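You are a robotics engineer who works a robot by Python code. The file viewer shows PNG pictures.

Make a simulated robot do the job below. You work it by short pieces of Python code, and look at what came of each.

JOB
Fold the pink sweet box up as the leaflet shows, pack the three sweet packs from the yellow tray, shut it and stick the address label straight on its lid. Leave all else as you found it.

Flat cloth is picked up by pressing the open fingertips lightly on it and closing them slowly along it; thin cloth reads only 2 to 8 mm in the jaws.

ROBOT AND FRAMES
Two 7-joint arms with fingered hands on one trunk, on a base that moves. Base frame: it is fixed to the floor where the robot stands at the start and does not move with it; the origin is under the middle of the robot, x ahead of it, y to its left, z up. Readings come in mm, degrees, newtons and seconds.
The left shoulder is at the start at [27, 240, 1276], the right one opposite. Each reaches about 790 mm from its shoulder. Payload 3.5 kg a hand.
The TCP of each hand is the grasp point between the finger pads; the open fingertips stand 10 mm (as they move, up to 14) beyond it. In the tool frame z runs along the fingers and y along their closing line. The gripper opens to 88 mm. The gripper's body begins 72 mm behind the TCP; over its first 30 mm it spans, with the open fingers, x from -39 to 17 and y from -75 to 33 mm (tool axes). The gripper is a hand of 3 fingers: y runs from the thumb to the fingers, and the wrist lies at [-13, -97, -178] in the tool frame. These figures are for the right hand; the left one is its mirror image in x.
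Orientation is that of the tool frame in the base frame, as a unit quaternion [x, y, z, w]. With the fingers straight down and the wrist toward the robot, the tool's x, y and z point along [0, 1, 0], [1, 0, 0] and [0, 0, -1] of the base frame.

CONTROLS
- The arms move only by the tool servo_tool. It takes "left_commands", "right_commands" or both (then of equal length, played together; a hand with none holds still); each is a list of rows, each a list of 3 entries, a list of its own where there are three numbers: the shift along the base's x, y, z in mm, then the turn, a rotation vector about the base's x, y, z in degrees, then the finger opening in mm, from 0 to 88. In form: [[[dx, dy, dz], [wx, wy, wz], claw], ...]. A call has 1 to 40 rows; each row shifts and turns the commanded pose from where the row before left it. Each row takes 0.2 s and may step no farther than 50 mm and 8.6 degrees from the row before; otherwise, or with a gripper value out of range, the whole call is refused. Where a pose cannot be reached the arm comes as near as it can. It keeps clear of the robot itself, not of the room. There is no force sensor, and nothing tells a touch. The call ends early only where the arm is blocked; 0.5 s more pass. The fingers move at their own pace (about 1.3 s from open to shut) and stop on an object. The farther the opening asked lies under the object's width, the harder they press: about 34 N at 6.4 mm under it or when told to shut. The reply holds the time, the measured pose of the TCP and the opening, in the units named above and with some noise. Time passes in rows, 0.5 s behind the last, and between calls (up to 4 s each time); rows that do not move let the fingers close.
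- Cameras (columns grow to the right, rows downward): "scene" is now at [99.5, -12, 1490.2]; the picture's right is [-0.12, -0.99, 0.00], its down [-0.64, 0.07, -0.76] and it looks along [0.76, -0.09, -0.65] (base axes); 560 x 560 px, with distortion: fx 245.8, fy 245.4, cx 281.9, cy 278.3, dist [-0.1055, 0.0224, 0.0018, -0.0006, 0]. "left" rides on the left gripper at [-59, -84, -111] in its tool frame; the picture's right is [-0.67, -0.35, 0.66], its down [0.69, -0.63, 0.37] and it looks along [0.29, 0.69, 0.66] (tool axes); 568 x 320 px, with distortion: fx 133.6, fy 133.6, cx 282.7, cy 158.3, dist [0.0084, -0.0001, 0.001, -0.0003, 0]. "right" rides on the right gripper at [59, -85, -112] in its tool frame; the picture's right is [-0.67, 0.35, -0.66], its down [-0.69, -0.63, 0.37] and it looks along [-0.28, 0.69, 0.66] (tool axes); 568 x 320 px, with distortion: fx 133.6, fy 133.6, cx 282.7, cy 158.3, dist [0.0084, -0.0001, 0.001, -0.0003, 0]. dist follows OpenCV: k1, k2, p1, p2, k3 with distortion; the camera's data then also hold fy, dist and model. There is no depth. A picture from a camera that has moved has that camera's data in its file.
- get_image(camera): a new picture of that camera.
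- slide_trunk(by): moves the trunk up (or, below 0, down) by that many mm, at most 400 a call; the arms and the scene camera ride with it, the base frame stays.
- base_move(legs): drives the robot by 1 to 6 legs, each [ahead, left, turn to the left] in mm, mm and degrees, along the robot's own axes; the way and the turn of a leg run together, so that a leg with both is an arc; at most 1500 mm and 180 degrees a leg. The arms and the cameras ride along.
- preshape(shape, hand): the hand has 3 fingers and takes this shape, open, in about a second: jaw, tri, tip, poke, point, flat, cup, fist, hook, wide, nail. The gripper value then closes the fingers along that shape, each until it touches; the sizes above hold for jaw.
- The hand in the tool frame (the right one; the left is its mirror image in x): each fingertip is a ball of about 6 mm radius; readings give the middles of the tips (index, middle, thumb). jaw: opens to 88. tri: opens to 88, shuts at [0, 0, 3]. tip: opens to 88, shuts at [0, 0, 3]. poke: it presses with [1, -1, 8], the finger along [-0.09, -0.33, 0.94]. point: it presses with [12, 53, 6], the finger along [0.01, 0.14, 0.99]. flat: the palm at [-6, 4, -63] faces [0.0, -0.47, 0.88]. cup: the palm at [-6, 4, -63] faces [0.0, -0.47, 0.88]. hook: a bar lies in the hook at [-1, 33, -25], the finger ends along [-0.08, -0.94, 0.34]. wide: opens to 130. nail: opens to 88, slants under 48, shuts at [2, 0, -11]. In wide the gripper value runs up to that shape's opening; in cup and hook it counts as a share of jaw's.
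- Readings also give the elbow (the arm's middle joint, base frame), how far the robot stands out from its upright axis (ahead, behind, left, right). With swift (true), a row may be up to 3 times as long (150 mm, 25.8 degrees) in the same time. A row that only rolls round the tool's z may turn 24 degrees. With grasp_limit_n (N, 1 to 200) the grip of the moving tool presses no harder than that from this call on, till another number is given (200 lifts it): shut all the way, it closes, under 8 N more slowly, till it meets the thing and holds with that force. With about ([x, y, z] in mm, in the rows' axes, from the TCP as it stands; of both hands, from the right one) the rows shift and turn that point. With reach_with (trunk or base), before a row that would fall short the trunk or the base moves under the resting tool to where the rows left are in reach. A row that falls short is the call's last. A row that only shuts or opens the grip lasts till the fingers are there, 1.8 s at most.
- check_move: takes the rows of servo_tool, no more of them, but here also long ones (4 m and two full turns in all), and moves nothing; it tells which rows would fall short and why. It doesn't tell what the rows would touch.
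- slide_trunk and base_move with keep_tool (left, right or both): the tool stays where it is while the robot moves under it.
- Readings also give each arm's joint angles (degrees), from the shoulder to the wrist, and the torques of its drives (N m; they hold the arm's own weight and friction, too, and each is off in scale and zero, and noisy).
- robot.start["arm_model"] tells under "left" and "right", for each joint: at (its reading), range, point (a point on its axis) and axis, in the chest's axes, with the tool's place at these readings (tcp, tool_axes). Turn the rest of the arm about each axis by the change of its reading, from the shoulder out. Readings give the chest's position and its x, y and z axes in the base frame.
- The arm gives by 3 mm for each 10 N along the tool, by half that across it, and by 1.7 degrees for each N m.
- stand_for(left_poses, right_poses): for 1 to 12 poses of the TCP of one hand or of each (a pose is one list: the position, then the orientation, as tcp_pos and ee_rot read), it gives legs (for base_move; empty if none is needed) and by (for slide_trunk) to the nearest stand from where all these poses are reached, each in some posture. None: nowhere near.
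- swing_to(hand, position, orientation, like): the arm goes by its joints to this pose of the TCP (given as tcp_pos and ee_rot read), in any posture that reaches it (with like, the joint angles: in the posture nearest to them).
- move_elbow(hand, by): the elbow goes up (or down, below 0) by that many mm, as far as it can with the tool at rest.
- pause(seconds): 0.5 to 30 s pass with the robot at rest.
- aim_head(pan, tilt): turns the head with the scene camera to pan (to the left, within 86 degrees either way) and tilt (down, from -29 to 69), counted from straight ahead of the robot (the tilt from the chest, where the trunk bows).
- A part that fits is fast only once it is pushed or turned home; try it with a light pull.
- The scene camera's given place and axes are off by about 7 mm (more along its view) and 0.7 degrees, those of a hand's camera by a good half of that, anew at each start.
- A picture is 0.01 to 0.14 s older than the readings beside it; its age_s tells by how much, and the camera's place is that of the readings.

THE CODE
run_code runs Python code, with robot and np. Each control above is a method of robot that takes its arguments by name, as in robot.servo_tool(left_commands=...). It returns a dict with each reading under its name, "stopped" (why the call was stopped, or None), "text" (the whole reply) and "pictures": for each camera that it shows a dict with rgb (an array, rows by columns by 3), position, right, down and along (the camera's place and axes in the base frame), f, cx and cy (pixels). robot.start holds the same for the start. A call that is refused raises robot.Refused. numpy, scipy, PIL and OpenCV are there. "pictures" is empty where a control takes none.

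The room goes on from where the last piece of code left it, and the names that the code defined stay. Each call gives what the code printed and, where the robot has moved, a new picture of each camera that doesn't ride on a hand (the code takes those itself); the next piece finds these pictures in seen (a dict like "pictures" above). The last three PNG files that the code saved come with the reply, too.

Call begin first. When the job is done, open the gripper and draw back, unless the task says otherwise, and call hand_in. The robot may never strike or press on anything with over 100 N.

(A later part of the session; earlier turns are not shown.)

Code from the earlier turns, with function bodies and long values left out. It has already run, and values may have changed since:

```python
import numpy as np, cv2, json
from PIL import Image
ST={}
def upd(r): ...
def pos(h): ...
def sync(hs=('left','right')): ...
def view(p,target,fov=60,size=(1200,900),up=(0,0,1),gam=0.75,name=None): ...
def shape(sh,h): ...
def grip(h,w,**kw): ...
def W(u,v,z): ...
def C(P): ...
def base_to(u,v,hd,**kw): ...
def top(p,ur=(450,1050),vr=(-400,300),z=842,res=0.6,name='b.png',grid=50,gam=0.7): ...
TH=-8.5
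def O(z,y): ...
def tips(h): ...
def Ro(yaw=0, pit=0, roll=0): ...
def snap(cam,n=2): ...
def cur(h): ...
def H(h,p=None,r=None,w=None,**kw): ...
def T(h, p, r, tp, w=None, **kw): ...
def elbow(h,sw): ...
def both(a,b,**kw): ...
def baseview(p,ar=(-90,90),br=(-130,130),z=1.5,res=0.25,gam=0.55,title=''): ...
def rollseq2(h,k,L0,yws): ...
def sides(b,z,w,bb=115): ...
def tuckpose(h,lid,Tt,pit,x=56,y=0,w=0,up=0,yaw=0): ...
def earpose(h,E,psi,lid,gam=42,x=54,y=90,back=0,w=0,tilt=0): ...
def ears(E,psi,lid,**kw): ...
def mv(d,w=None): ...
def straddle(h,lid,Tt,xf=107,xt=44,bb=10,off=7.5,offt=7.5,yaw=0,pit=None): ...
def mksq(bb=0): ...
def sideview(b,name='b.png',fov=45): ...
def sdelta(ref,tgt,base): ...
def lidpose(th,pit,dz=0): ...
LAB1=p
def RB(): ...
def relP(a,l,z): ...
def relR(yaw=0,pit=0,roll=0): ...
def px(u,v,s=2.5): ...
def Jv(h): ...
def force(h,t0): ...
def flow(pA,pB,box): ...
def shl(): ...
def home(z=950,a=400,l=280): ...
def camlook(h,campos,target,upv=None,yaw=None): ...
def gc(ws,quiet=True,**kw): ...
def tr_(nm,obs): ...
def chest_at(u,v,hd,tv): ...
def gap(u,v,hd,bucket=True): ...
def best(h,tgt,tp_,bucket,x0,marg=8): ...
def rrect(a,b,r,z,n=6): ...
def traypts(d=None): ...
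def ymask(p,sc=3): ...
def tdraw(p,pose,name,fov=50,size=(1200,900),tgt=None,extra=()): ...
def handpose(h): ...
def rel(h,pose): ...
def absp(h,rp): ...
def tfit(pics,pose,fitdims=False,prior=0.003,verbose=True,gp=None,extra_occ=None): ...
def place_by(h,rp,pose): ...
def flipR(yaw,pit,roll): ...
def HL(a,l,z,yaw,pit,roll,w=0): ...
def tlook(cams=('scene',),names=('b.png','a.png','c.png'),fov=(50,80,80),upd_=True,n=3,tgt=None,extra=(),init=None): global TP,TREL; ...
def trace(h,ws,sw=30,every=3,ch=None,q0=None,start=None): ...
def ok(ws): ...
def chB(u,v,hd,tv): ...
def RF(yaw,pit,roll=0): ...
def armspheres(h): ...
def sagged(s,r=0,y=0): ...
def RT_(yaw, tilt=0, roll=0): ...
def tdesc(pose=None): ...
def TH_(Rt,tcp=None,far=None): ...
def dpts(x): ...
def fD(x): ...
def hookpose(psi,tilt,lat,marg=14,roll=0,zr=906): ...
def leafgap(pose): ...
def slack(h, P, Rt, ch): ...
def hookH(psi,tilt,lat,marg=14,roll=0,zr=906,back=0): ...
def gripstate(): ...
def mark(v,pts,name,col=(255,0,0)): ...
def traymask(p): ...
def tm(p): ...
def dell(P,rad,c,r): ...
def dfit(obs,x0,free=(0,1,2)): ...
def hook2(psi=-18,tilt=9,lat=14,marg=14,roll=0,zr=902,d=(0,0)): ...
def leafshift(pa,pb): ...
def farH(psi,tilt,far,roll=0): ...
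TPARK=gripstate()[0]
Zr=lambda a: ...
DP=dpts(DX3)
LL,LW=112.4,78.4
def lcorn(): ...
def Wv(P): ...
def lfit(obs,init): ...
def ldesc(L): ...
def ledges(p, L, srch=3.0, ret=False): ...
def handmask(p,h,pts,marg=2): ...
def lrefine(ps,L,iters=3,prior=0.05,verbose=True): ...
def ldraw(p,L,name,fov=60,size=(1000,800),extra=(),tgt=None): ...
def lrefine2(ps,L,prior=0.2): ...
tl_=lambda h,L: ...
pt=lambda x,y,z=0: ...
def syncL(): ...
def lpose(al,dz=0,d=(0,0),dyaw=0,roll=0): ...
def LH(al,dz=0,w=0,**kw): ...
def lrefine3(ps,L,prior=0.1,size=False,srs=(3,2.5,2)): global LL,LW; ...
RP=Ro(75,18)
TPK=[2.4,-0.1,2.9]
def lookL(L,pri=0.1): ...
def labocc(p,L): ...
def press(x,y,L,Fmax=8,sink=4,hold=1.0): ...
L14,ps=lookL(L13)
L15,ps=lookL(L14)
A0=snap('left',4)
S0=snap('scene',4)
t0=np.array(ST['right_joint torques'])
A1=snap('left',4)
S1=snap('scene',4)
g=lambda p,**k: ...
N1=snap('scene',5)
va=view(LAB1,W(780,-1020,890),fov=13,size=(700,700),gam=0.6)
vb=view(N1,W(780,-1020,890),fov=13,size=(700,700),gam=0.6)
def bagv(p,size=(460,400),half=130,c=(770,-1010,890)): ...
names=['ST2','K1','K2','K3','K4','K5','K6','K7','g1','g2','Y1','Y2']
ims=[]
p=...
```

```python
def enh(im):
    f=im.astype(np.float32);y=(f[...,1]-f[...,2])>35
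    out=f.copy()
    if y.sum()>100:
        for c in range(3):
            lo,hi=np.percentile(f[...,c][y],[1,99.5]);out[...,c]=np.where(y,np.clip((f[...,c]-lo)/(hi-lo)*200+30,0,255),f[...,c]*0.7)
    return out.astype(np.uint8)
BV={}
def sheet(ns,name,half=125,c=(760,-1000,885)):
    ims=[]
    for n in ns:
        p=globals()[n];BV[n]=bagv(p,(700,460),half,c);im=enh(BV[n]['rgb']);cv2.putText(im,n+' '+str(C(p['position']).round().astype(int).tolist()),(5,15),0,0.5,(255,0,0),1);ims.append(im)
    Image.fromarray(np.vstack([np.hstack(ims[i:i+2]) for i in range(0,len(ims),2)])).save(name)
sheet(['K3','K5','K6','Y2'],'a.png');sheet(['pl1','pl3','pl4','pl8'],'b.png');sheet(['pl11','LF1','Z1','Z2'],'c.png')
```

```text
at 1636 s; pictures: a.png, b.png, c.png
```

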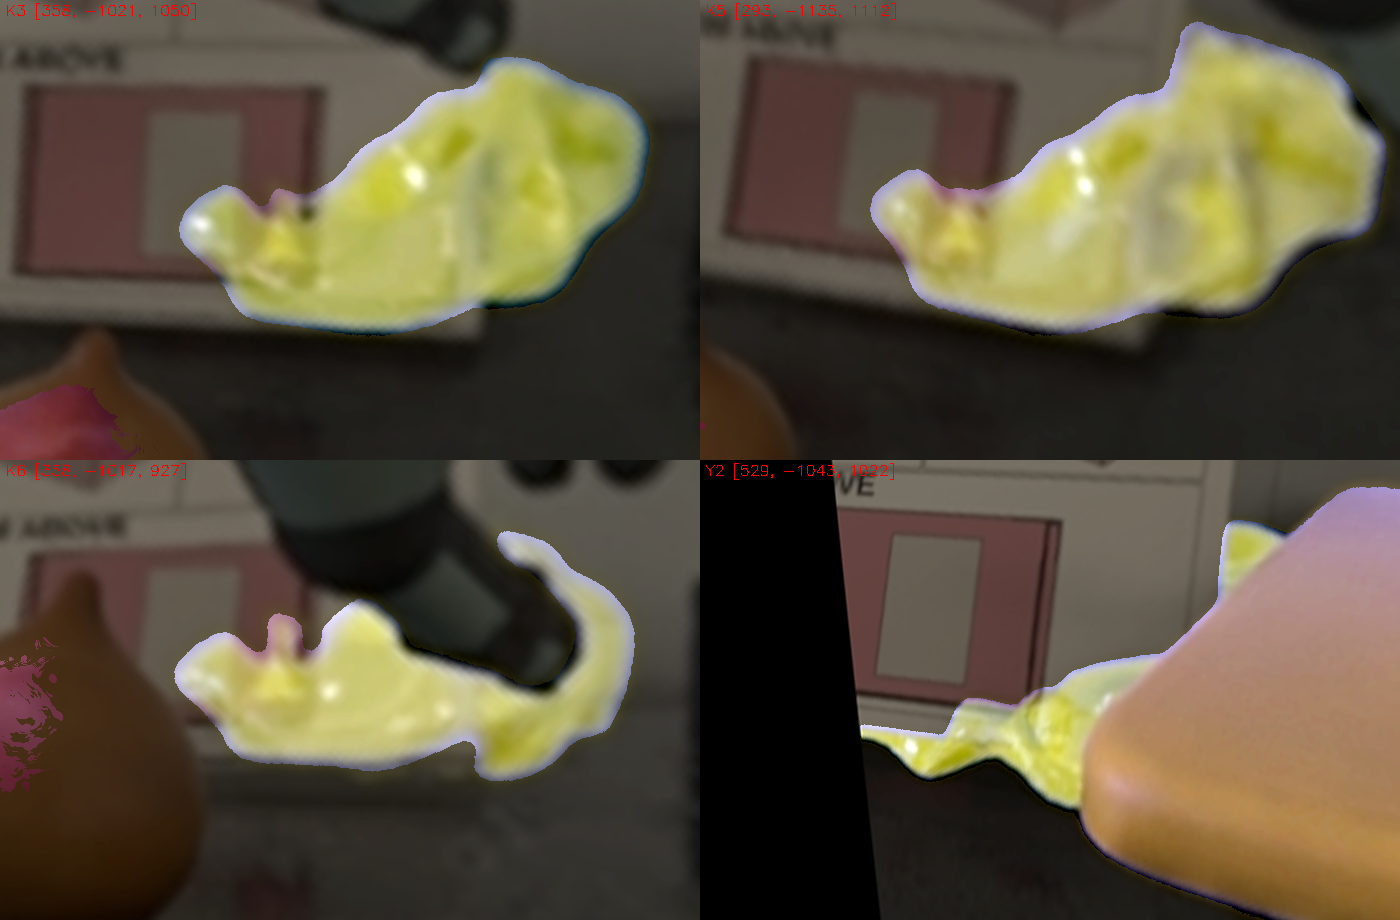

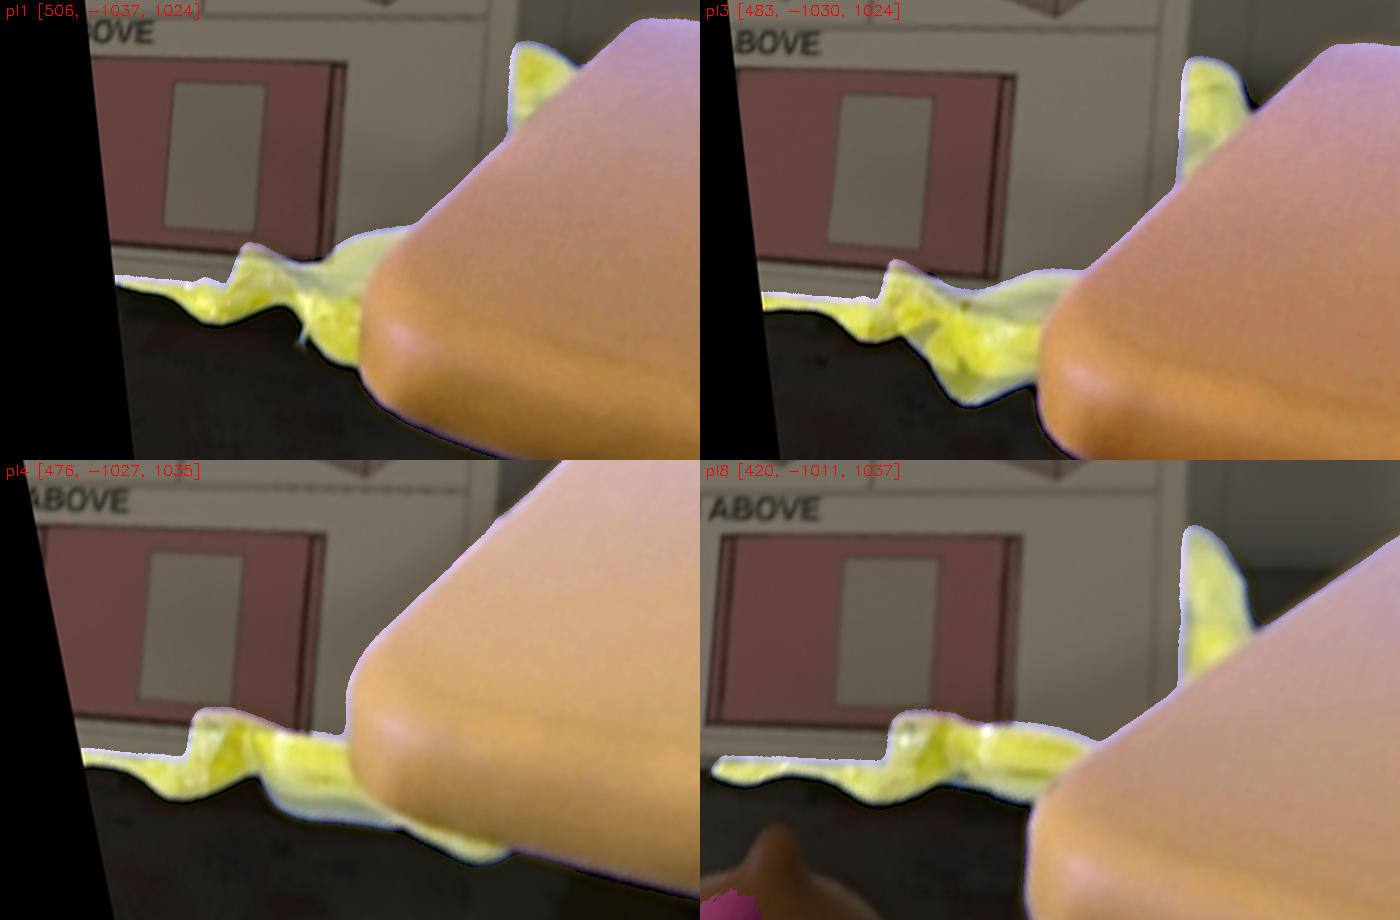

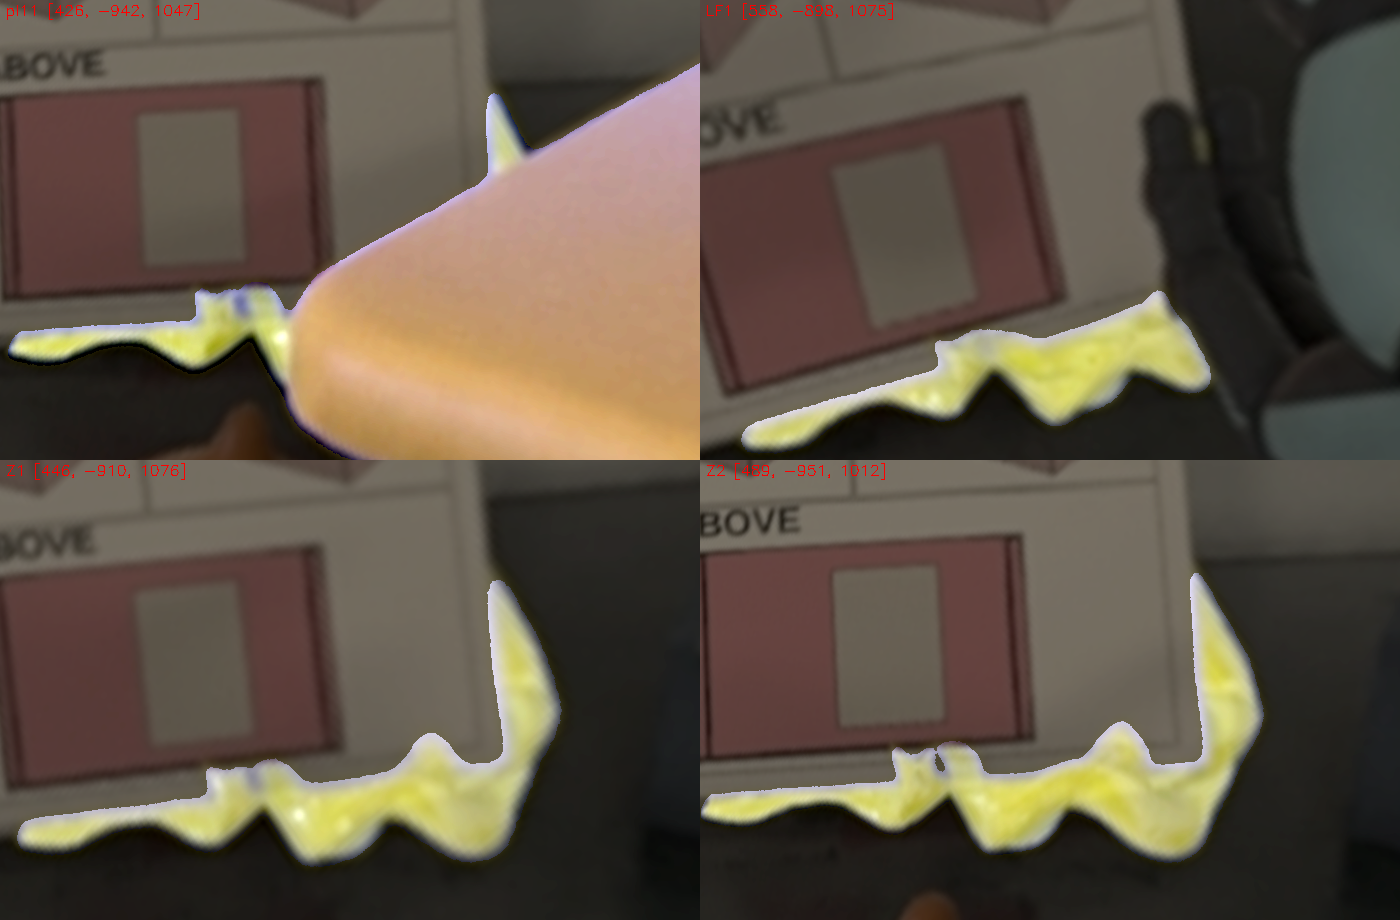

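```python
for u_,v_ in((-340,-625),(-350,-620),(-360,-620)): print(u_,v_,gap(u_,v_,-90).min())
gc([both(H('right',C(relP(450,-300,1100)),relR(0,35),20),H('left',C(relP(480,230,1150)),RF(-15,90),20))],step=30)
elbow('left',50);elbow('right',50)
upd(robot.aim_head(pan=0,tilt=45))
base_to(-450,50,0);base_to(-600,-400,-90)
base_to(-400,-580,-90)
shl()
```

```text
-340 -625 35.15839130407858
-350 -620 40.15839130407858
-360 -620 40.15839130407858
left at [ 515.1  273.3 1151.7] err [-0.7  0.5  1.7] rot err 0.2 w 18.1 sw 78 q [36, 72, -32, 135, 61, -78, -102]
right at [ 478.9 -256.8 1099.7] err [-0.3 -0.1 -0.3] rot err 0.2 w 21.1 sw 43 q [3, 41, 0, 137, 34, -74, 54]
left swivel now 50 [-1.   0.1  2.1]
right swivel now 50 [-0.3 -0.2 -0.6]
base [-453.6   44.1    0. ] 0.40000000000000036
base [-597.  -405.9    0. ] -89.7
base [-397.3 -576.3    0. ] -89.8
travel [-345.0, 109.0] chest [ -18.   -2. 1269.] shoulders [[20.0, 238.0, 1269.0], [21.0, -241.0, 1269.0]] bow 2.0 out [498.0, 246.0, 527.0, 536.0]
at 1654 s; pictures: scene
```

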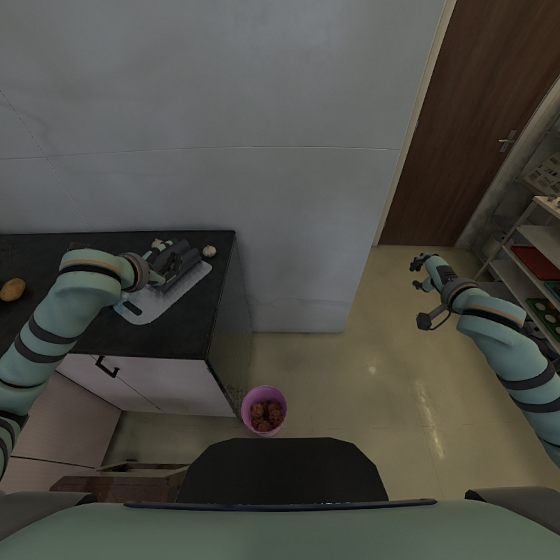

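```python
base_to(-338,-622,-90)
x,y,h0=ST['robot x, y, heading'];b_=C([x,y,0]);print(gap(b_[0],b_[1],h0-TH).min())
ws=[H('left',(200,-1000,1230),RF(-60,95),50),H('left',(360,-780,1280),RF(-15,100),50)];print(ok(ws));gc(ws,step=35)
r=upd(robot.slide_trunk(by=-260));sync();print(r['stopped']);shl()
upd(robot.aim_head(pan=65,tilt=22))
print(C(pos('left')),C(ST['left_elbow']),C(pos('right')),C(ST['right_elbow']))
ps=[snap(c,3) for c in('scene','left')]
TPk=tfit(ps,TPARK);tdesc(TPk)
tdraw(ps[0],TPk,'a.png',fov=50);tdraw(ps[1],TPk,'b.png',fov=100)
```

```text
base [-339.4 -626.8    0. ] -89.9
33.36796916401073
OK
left at [ 357.3 -777.8 1278.8] err [-2.7  2.2 -1.2] rot err 0.4 w 50.0 sw 43 q [-24, 54, 68, 131, 70, -130, -91]
None
travel [-85.0, 369.0] chest [ 71.  -1. 991.] shoulders [[107.0, 239.0, 978.0], [109.0, -240.0, 979.0]] bow 20.5 out [505.0, 255.0, 716.0, 522.0]
[ 356.3 -778.4 1021.2] [  84.4 -484.4  986.9] [ -636.9 -1092.5   726.6] [-787.2 -701.2  758.9]
tray t [ 539.7 -724.   871.5] euler ZYX [ -90.4   -0.5 -179.5] res 0.25 n [78, 103] 
yaw,tilt,roll [-0.4 -0.5 -0.5] far rim mid [702.0, -725.0, 854.0] farL [698.0, -607.0, 853.0] farR [696.0, -843.0, 855.0] nearL [384.0, -605.0, 850.0] nearR [382.0, -841.0, 852.0]
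at 1666 s; pictures: scene, a.png, b.png
```

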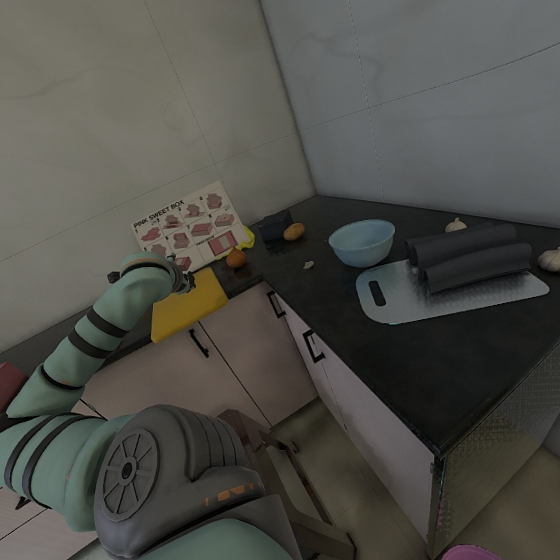

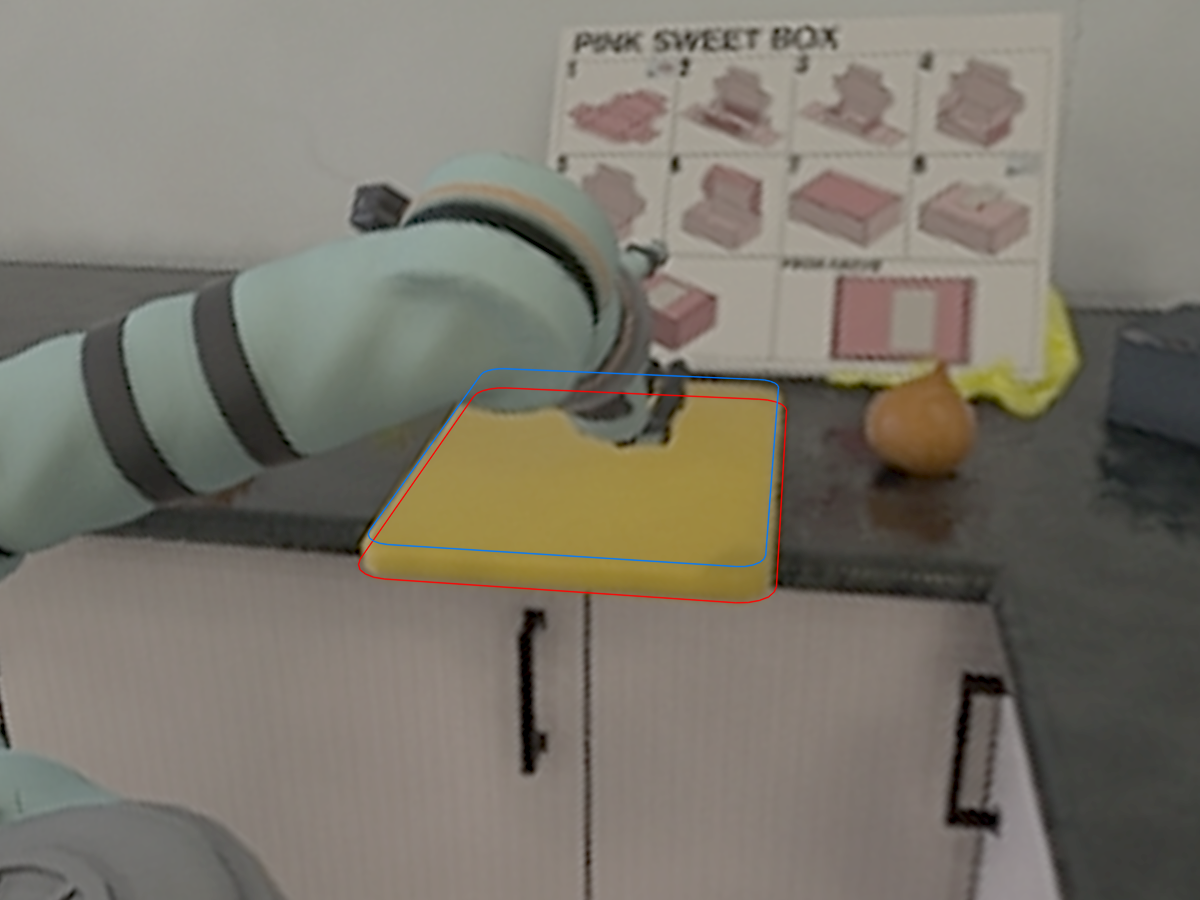

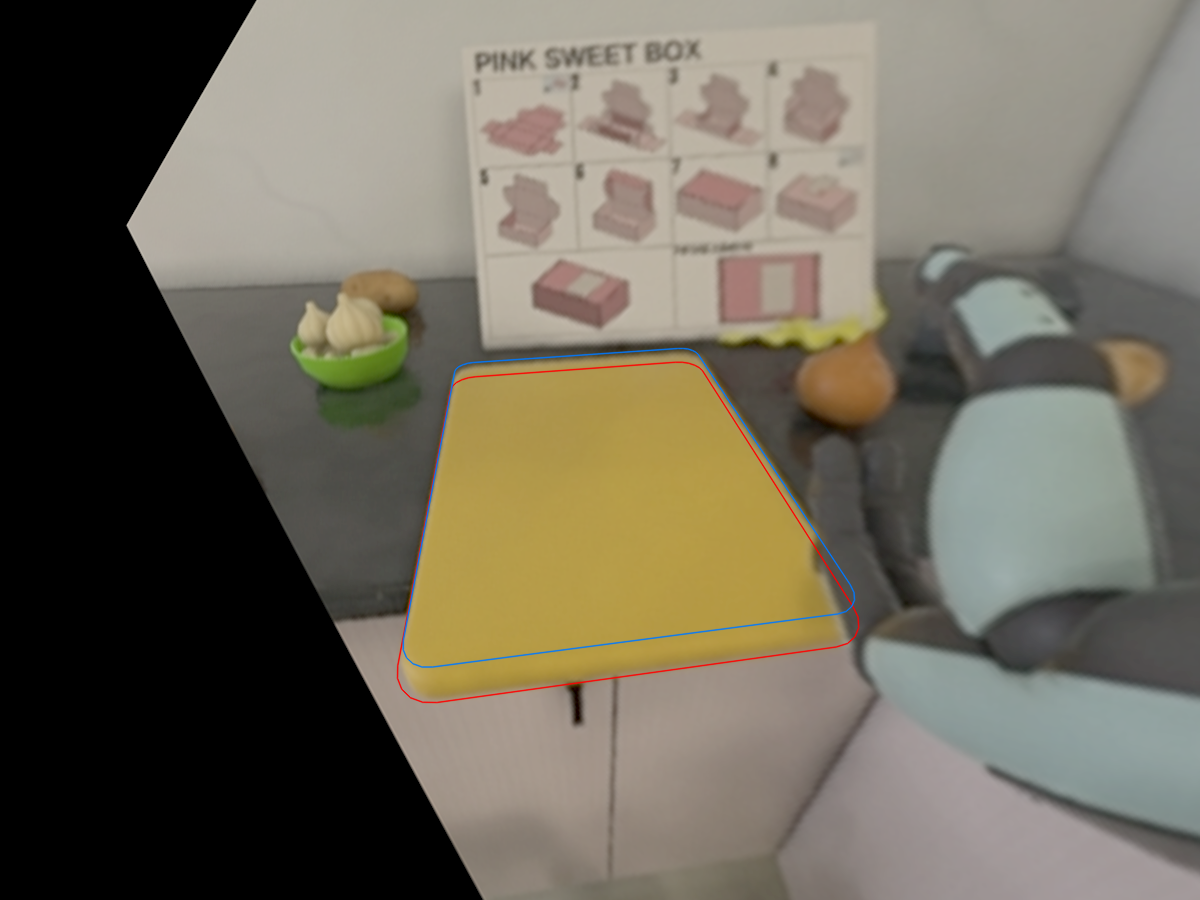

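```python
grip('left',70,grasp_limit_n=200);grip('left',50)
RG=RF(-0.4,105)
ws=[H('left',(350,-700,950),RF(-12,105),50),H('left',(348,-700,861),RF(-10,105),50),H('left',(385,-720,860),RF(-3,105),50),H('left',(420,-724.5,861),RG,50)]
print(ok(ws));gc(ws[:2],step=20);print(tips('left').round(),C(ST['left_elbow']))
gc(ws[2:],step=10);print(tips('left').round(),C(ST['left_elbow']))
gc([H('left',(420,-724.5,864),RG,22)],step=2);print(tips('left').round(1))
ps=[snap(c,3) for c in('scene','left')]
TPk=tfit(ps,TPk);tdesc(TPk)
tdraw(ps[1],TPk,'b.png',fov=100)
print(TPk[0].inv().apply(tips('left')-TPk[1]).round(1))
```

```text
OK
left at [ 346.8 -700.1  859.3] err [-1.2 -0.1 -1.7] rot err 0.2 w 48.8 sw 57 q [-33, 9, 72, 137, 37, -70, -118]
[[ 358. -697.  830.]
 [ 356. -710.  830.]
 [ 340. -701.  891.]] [ -42.  -490.4  804.1]
left at [ 419.8 -725.6  858.5] err [-0.2 -1.1 -2.5] rot err 0.2 w 48.8 sw 48 q [-21, 24, 72, 123, 31, -84, -110]
[[ 430. -721.  829.]
 [ 430. -734.  829.]
 [ 413. -728.  890.]] [  44.8 -547.   784.4]
left at [ 419.7 -724.3  861.3] err [-0.3  0.2 -2.7] rot err 0.2 w 27.5 sw 48 q [-21, 24, 72, 123, 31, -84, -110]
[[ 427.9 -719.4  844.8]
 [ 428.4 -732.7  843. ]
 [ 416.5 -724.1  878.7]]
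tray t [ 541.3 -722.8  868.6] euler ZYX [ -90.4   -0.4 -180. ] res 0.42 n [92, 93] 
yaw,tilt,roll [-0.4 -0.  -0.4] far rim mid [704.0, -724.0, 850.0] farL [699.0, -606.0, 849.0] farR [697.0, -842.0, 851.0] nearL [385.0, -604.0, 849.0] nearR [383.0, -840.0, 850.0]
[[ -2.7 113.4  23.8]
 [ 10.6 112.9  25.6]
 [  2.3 124.8 -10.1]]
at 1674 s; pictures: scene, b.png
```

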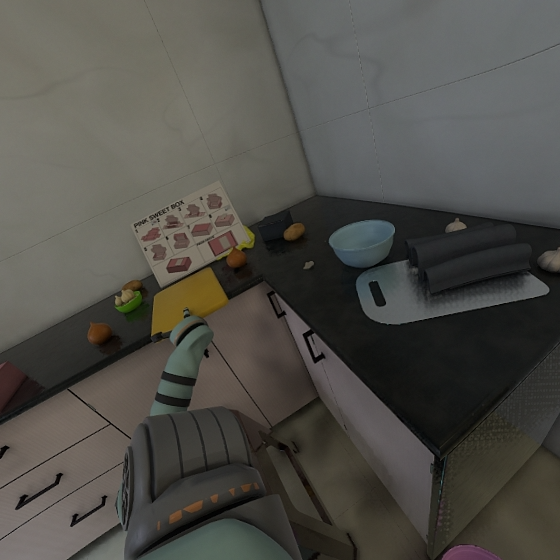

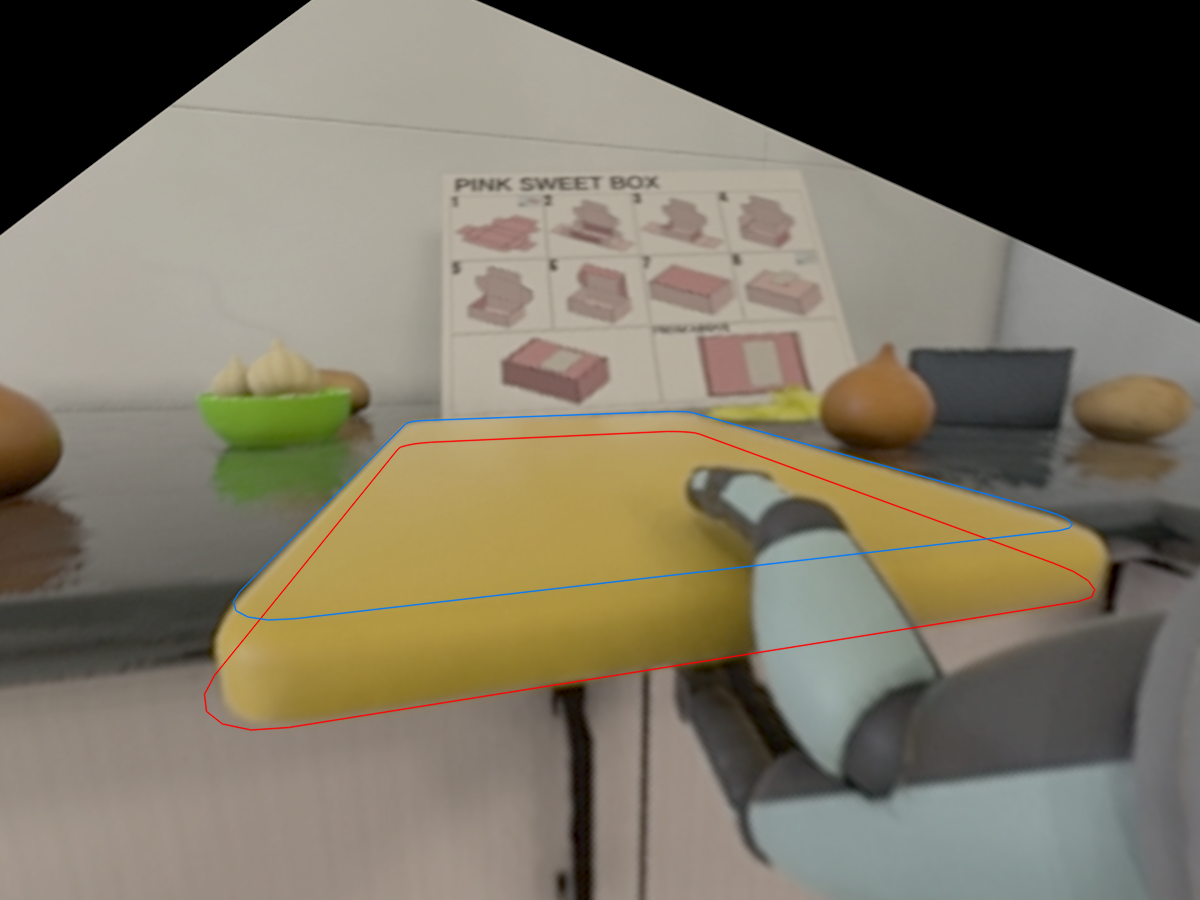

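```python
gc([H('left',(420,-724,868),RG,10)],step=2,verbose=False);grip('left',0);print(ST['left_width'],TPk[0].inv().apply(tips('left')-TPk[1]).round(1).tolist())
TREL=rel('left',TPk)
gc([H('left',(419,-724,880),RF(-0.4,107),0),H('left',(416,-724,910),RF(-0.4,107),0)],step=5)
ps=tlook(('scene','left'),fov=(50,110,80),upd_=True);tdesc()
```

```text
6.0 [[-3.0, 120.7, 9.0], [11.3, 119.9, 10.4], [1.3, 124.2, -1.5]]
left at [ 416.9 -724.5  906.1] err [ 0.9 -0.5 -3.9] rot err 0.2 w 5.9 sw 48 q [-23, 28, 77, 126, 37, -90, -108]
tray t [ 536.3 -722.3  905.5] euler ZYX [-89.9  -2.3 177.4] res 0.29 n [87, 94] 
sag [-19.6  -0.1  -2.7] tips in tray [[-3.5, 115.1, 8.6], [11.2, 116.3, 10.6], [0.9, 120.8, -1.2]] zmin 875
yaw,tilt,roll [-0.   2.6 -2.3] far rim mid [698.0, -723.0, 879.0] farL [692.0, -605.0, 875.0] farR [692.0, -841.0, 884.0] nearL [378.0, -605.0, 889.0] nearR [379.0, -841.0, 898.0]
at 1678 s; pictures: scene, b.png, a.png
```

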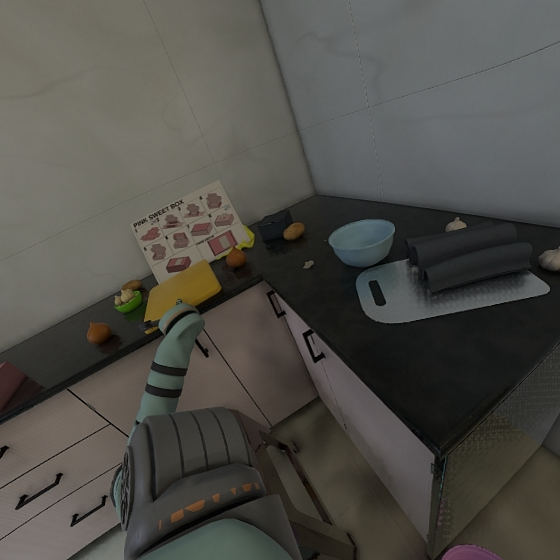

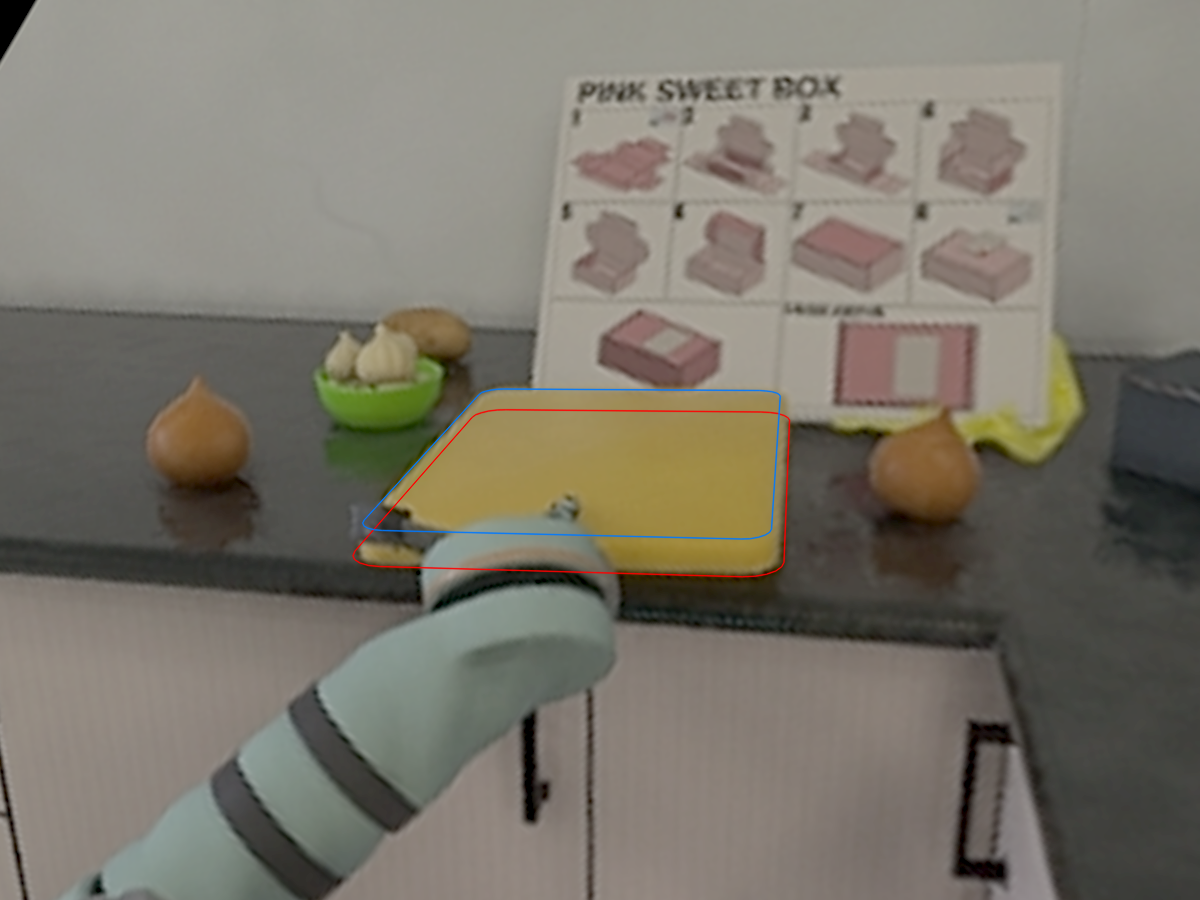

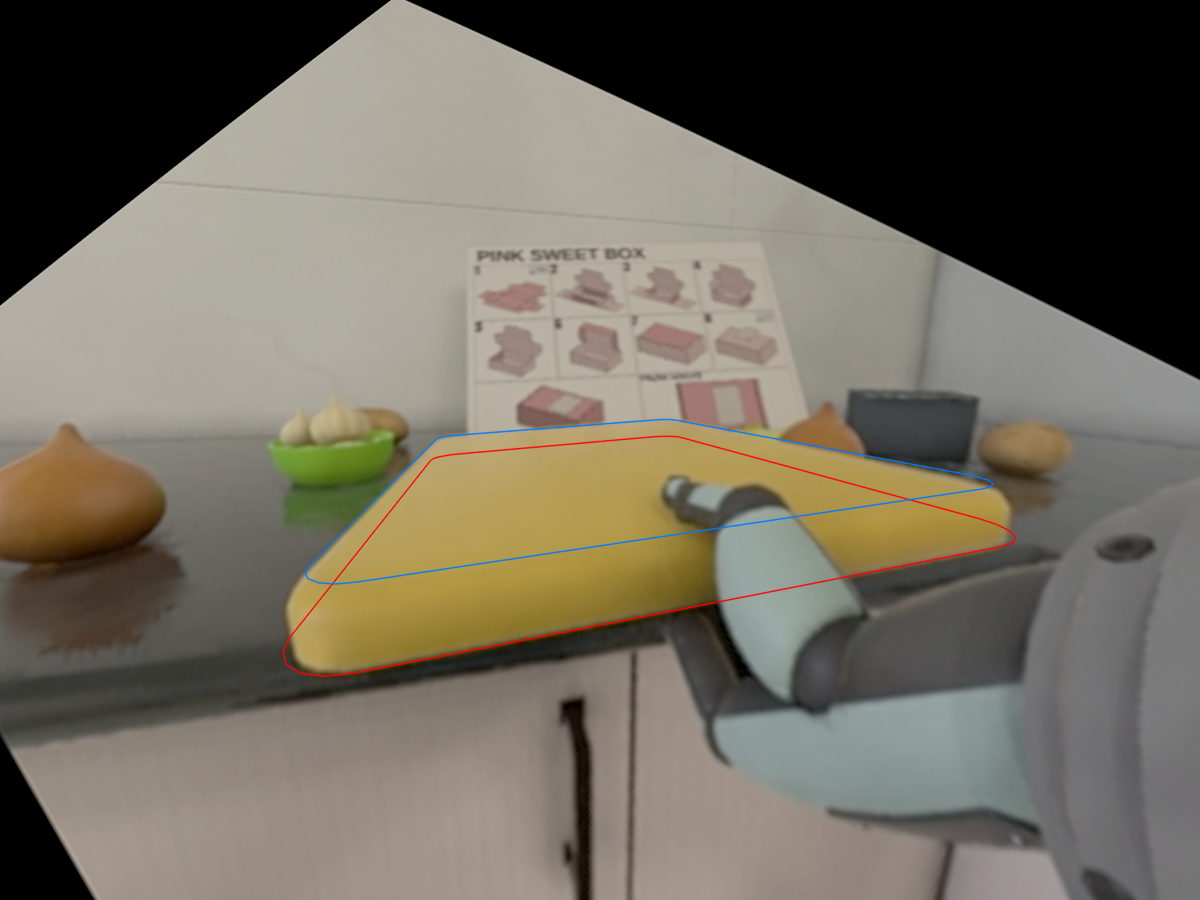

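```python
def pushfar(psi,off,gapp,zr):
    a=np.array([np.cos(np.radians(psi)),np.sin(np.radians(psi)),0]);l=np.array([-a[1],a[0],0])
    s=min(DP['tFR']@a,DP['tFL']@a)-gapp;fc=(DP['tFR']+DP['tFL'])/2
    far=s*a+(fc@l-off)*l;far[2]=zr;return far,a,l
far0,a_,l_=pushfar(-30,46,16,935);print(far0)
ws=[TH_(RT_(0,0,0),tcp=(400,-735,990)),TH_(RT_(-18,0,0),tcp=(360,-900,1020)),farH(-30,3,far0+[-10,6,40]),farH(-30,6,far0)]
print(ok(ws));gc(ws,step=18,ang=3);print(C(ST['left_elbow']))
DL=[(np.array([DP[k] for k in('tFL','tFR','tBR','tBL')]),(0,255,0))]
ps=tlook(('scene','left'),extra=DL,fov=(40,100,80),upd_=True);tdesc()
```

```text
[  619.6 -1162.7   935. ]
OK
left at [  377.7 -1025.7   974.7] err [ 0.5 -0.7 -3.8] rot err 0.6 w 6.1 sw 61 q [-10, 67, 56, 114, 55, -97, -101]
[ 186.3 -680.9  891.2]
tray t [  488.7 -1086.8   961.3] euler ZYX [-119.9   -1.6  173.5] res 0.43 n [59, 91] 
sag [-20.   -0.6  -4.7] tips in tray [[-1.4, 123.5, 4.5], [11.7, 124.4, 7.0], [2.9, 127.8, -4.8]] zmin 921
yaw,tilt,roll [-30.1   6.5  -1.6] far rim mid [626.0, -1167.0, 924.0] farL [680.0, -1062.0, 921.0] farR [563.0, -1267.0, 928.0] nearL [410.0, -906.0, 957.0] nearR [293.0, -1110.0, 963.0]
at 1684 s; pictures: scene, b.png, a.png
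```

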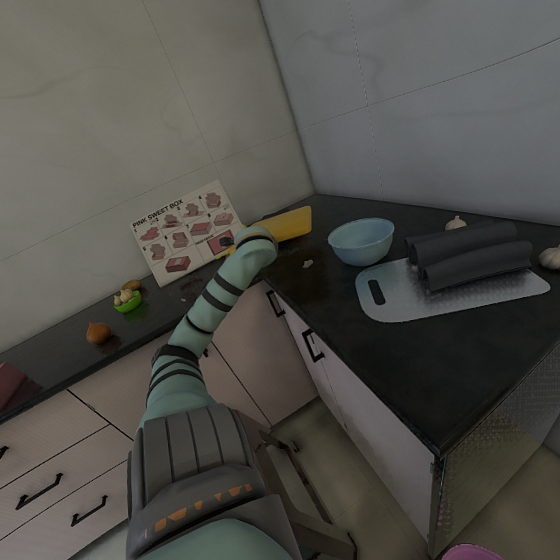

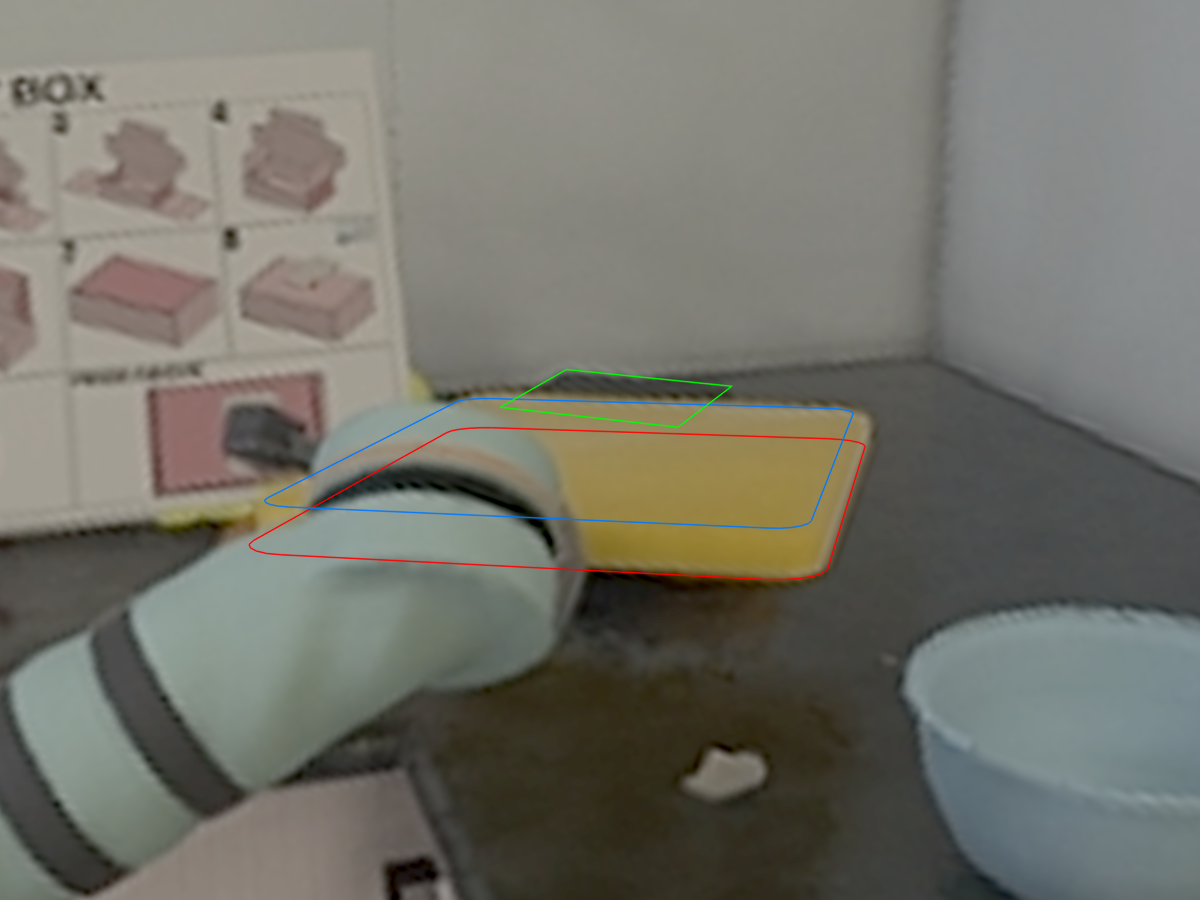

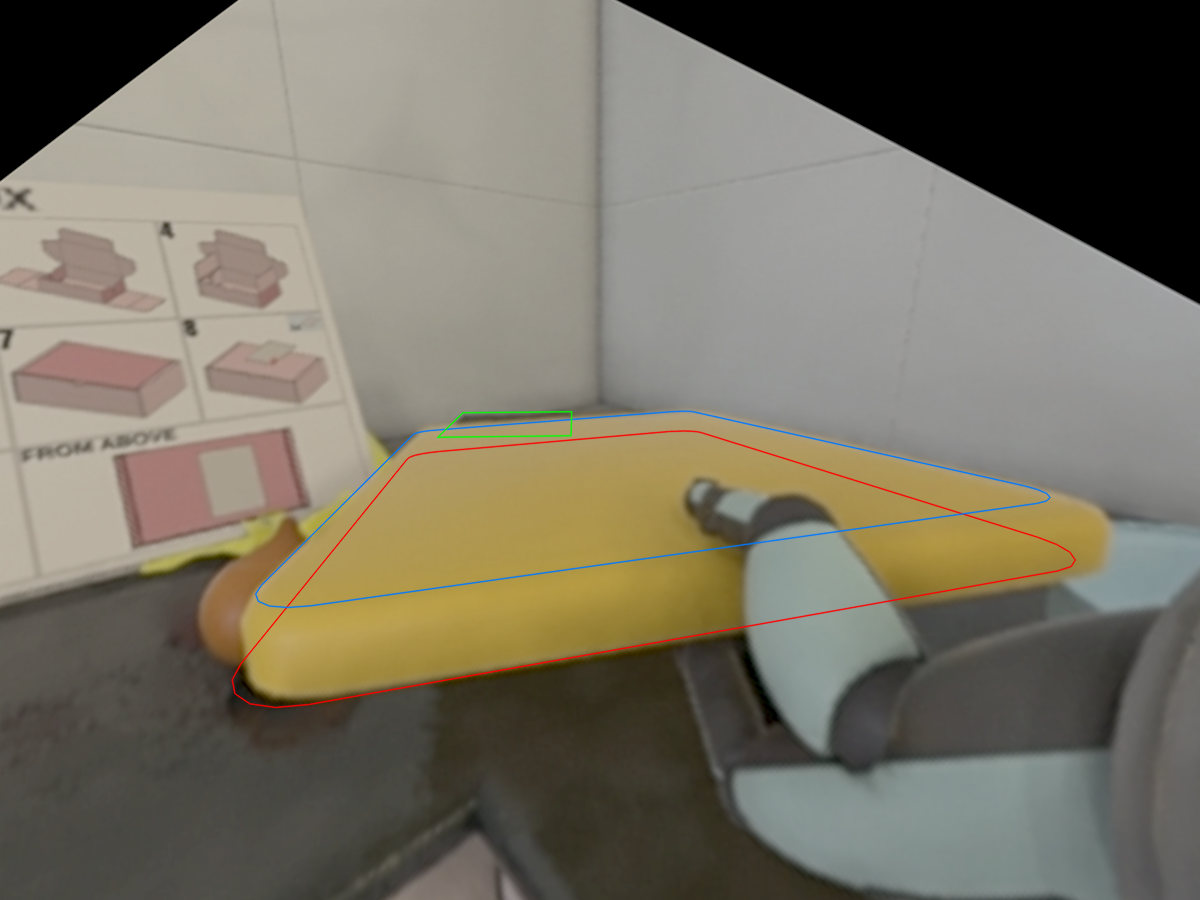

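```python
farc,a_,l_=pushfar(-30,44,7,914)
gc([farH(-30,7,farc,-0.5)],step=4,ang=1,verbose=False)
ps_,r_=gripstate();tdesc(ps_);t0=np.array(ST['left_joint torques'])
a2=np.array([np.cos(np.radians(-26)),np.sin(np.radians(-26)),0])
for k in (6,12,20,30,42,54,66):
    gc([farH(-30,7,farc+k*a2+[0,0,-min(k,40)*0.12],-0.5)],step=3,verbose=False)
    e=C(pos('left'))-cur('left');f=force('left',t0);ps_,r_=gripstate()
    print(k,'err',e.round(1),'F',f.round(1),'rot',r_);tdesc(ps_)
    if np.linalg.norm(e[:2])>6 or np.abs(r_).max()>6: break
ps=[snap(c,3) for c in('scene','left')]
tdraw(ps[0],ps_,'a.png',fov=40,extra=DL);tdraw(ps[1],ps_,'b.png',fov=100,extra=DL)
```

```text
yaw,tilt,roll [-29.3   7.2   6.8] far rim mid [622.0, -1160.0, 915.0] farL [676.0, -1057.0, 930.0] farR [558.0, -1259.0, 902.0] nearL [405.0, -904.0, 969.0] nearR [287.0, -1107.0, 941.0]
6 err [-2.3 -0.3 -0.8] F [ 1.7 -0.4 -0. ] rot [-0.1  2.5  5. ]
yaw,tilt,roll [-30.5   7.1   5.2] far rim mid [620.0, -1172.0, 916.0] farL [676.0, -1068.0, 927.0] farR [555.0, -1269.0, 906.0] nearL [408.0, -910.0, 966.0] nearR [286.0, -1111.0, 945.0]
12 err [-4.7  1.5 -0.4] F [ 8.5 -4.9 -1.6] rot [-0.2  2.7  5.1]
yaw,tilt,roll [-30.9   7.2   5.3] far rim mid [621.0, -1173.0, 916.0] farL [678.0, -1070.0, 927.0] farR [555.0, -1271.0, 905.0] nearL [411.0, -910.0, 967.0] nearR [288.0, -1111.0, 945.0]
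20 err [-4.3  2.1 -0.8] F [ 5.1 -1.7 -1. ] rot [0.2 4.1 4.3]
yaw,tilt,roll [-32.5   7.    4.9] far rim mid [623.0, -1183.0, 916.0] farL [682.0, -1082.0, 927.0] farR [554.0, -1279.0, 907.0] nearL [419.0, -915.0, 965.0] nearR [291.0, -1112.0, 945.0]
30 err [-5.4  2.4  0.3] F [ 6.9 -1.7 -0.2] rot [0.2 4.5 4. ]
yaw,tilt,roll [-32.9   6.9   4.7] far rim mid [629.0, -1190.0, 916.0] farL [689.0, -1089.0, 926.0] farR [560.0, -1285.0, 907.0] nearL [427.0, -919.0, 963.0] nearR [298.0, -1116.0, 944.0]
42 err [-6.1  2.   0.1] F [ 8.4 -4.   0.2] rot [0.4 4.5 4.1]
yaw,tilt,roll [-32.8   6.8   4.7] far rim mid [641.0, -1194.0, 915.0] farL [701.0, -1093.0, 926.0] farR [572.0, -1290.0, 907.0] nearL [439.0, -924.0, 963.0] nearR [310.0, -1121.0, 944.0]
at 1691 s; pictures: scene, a.png, b.png
```

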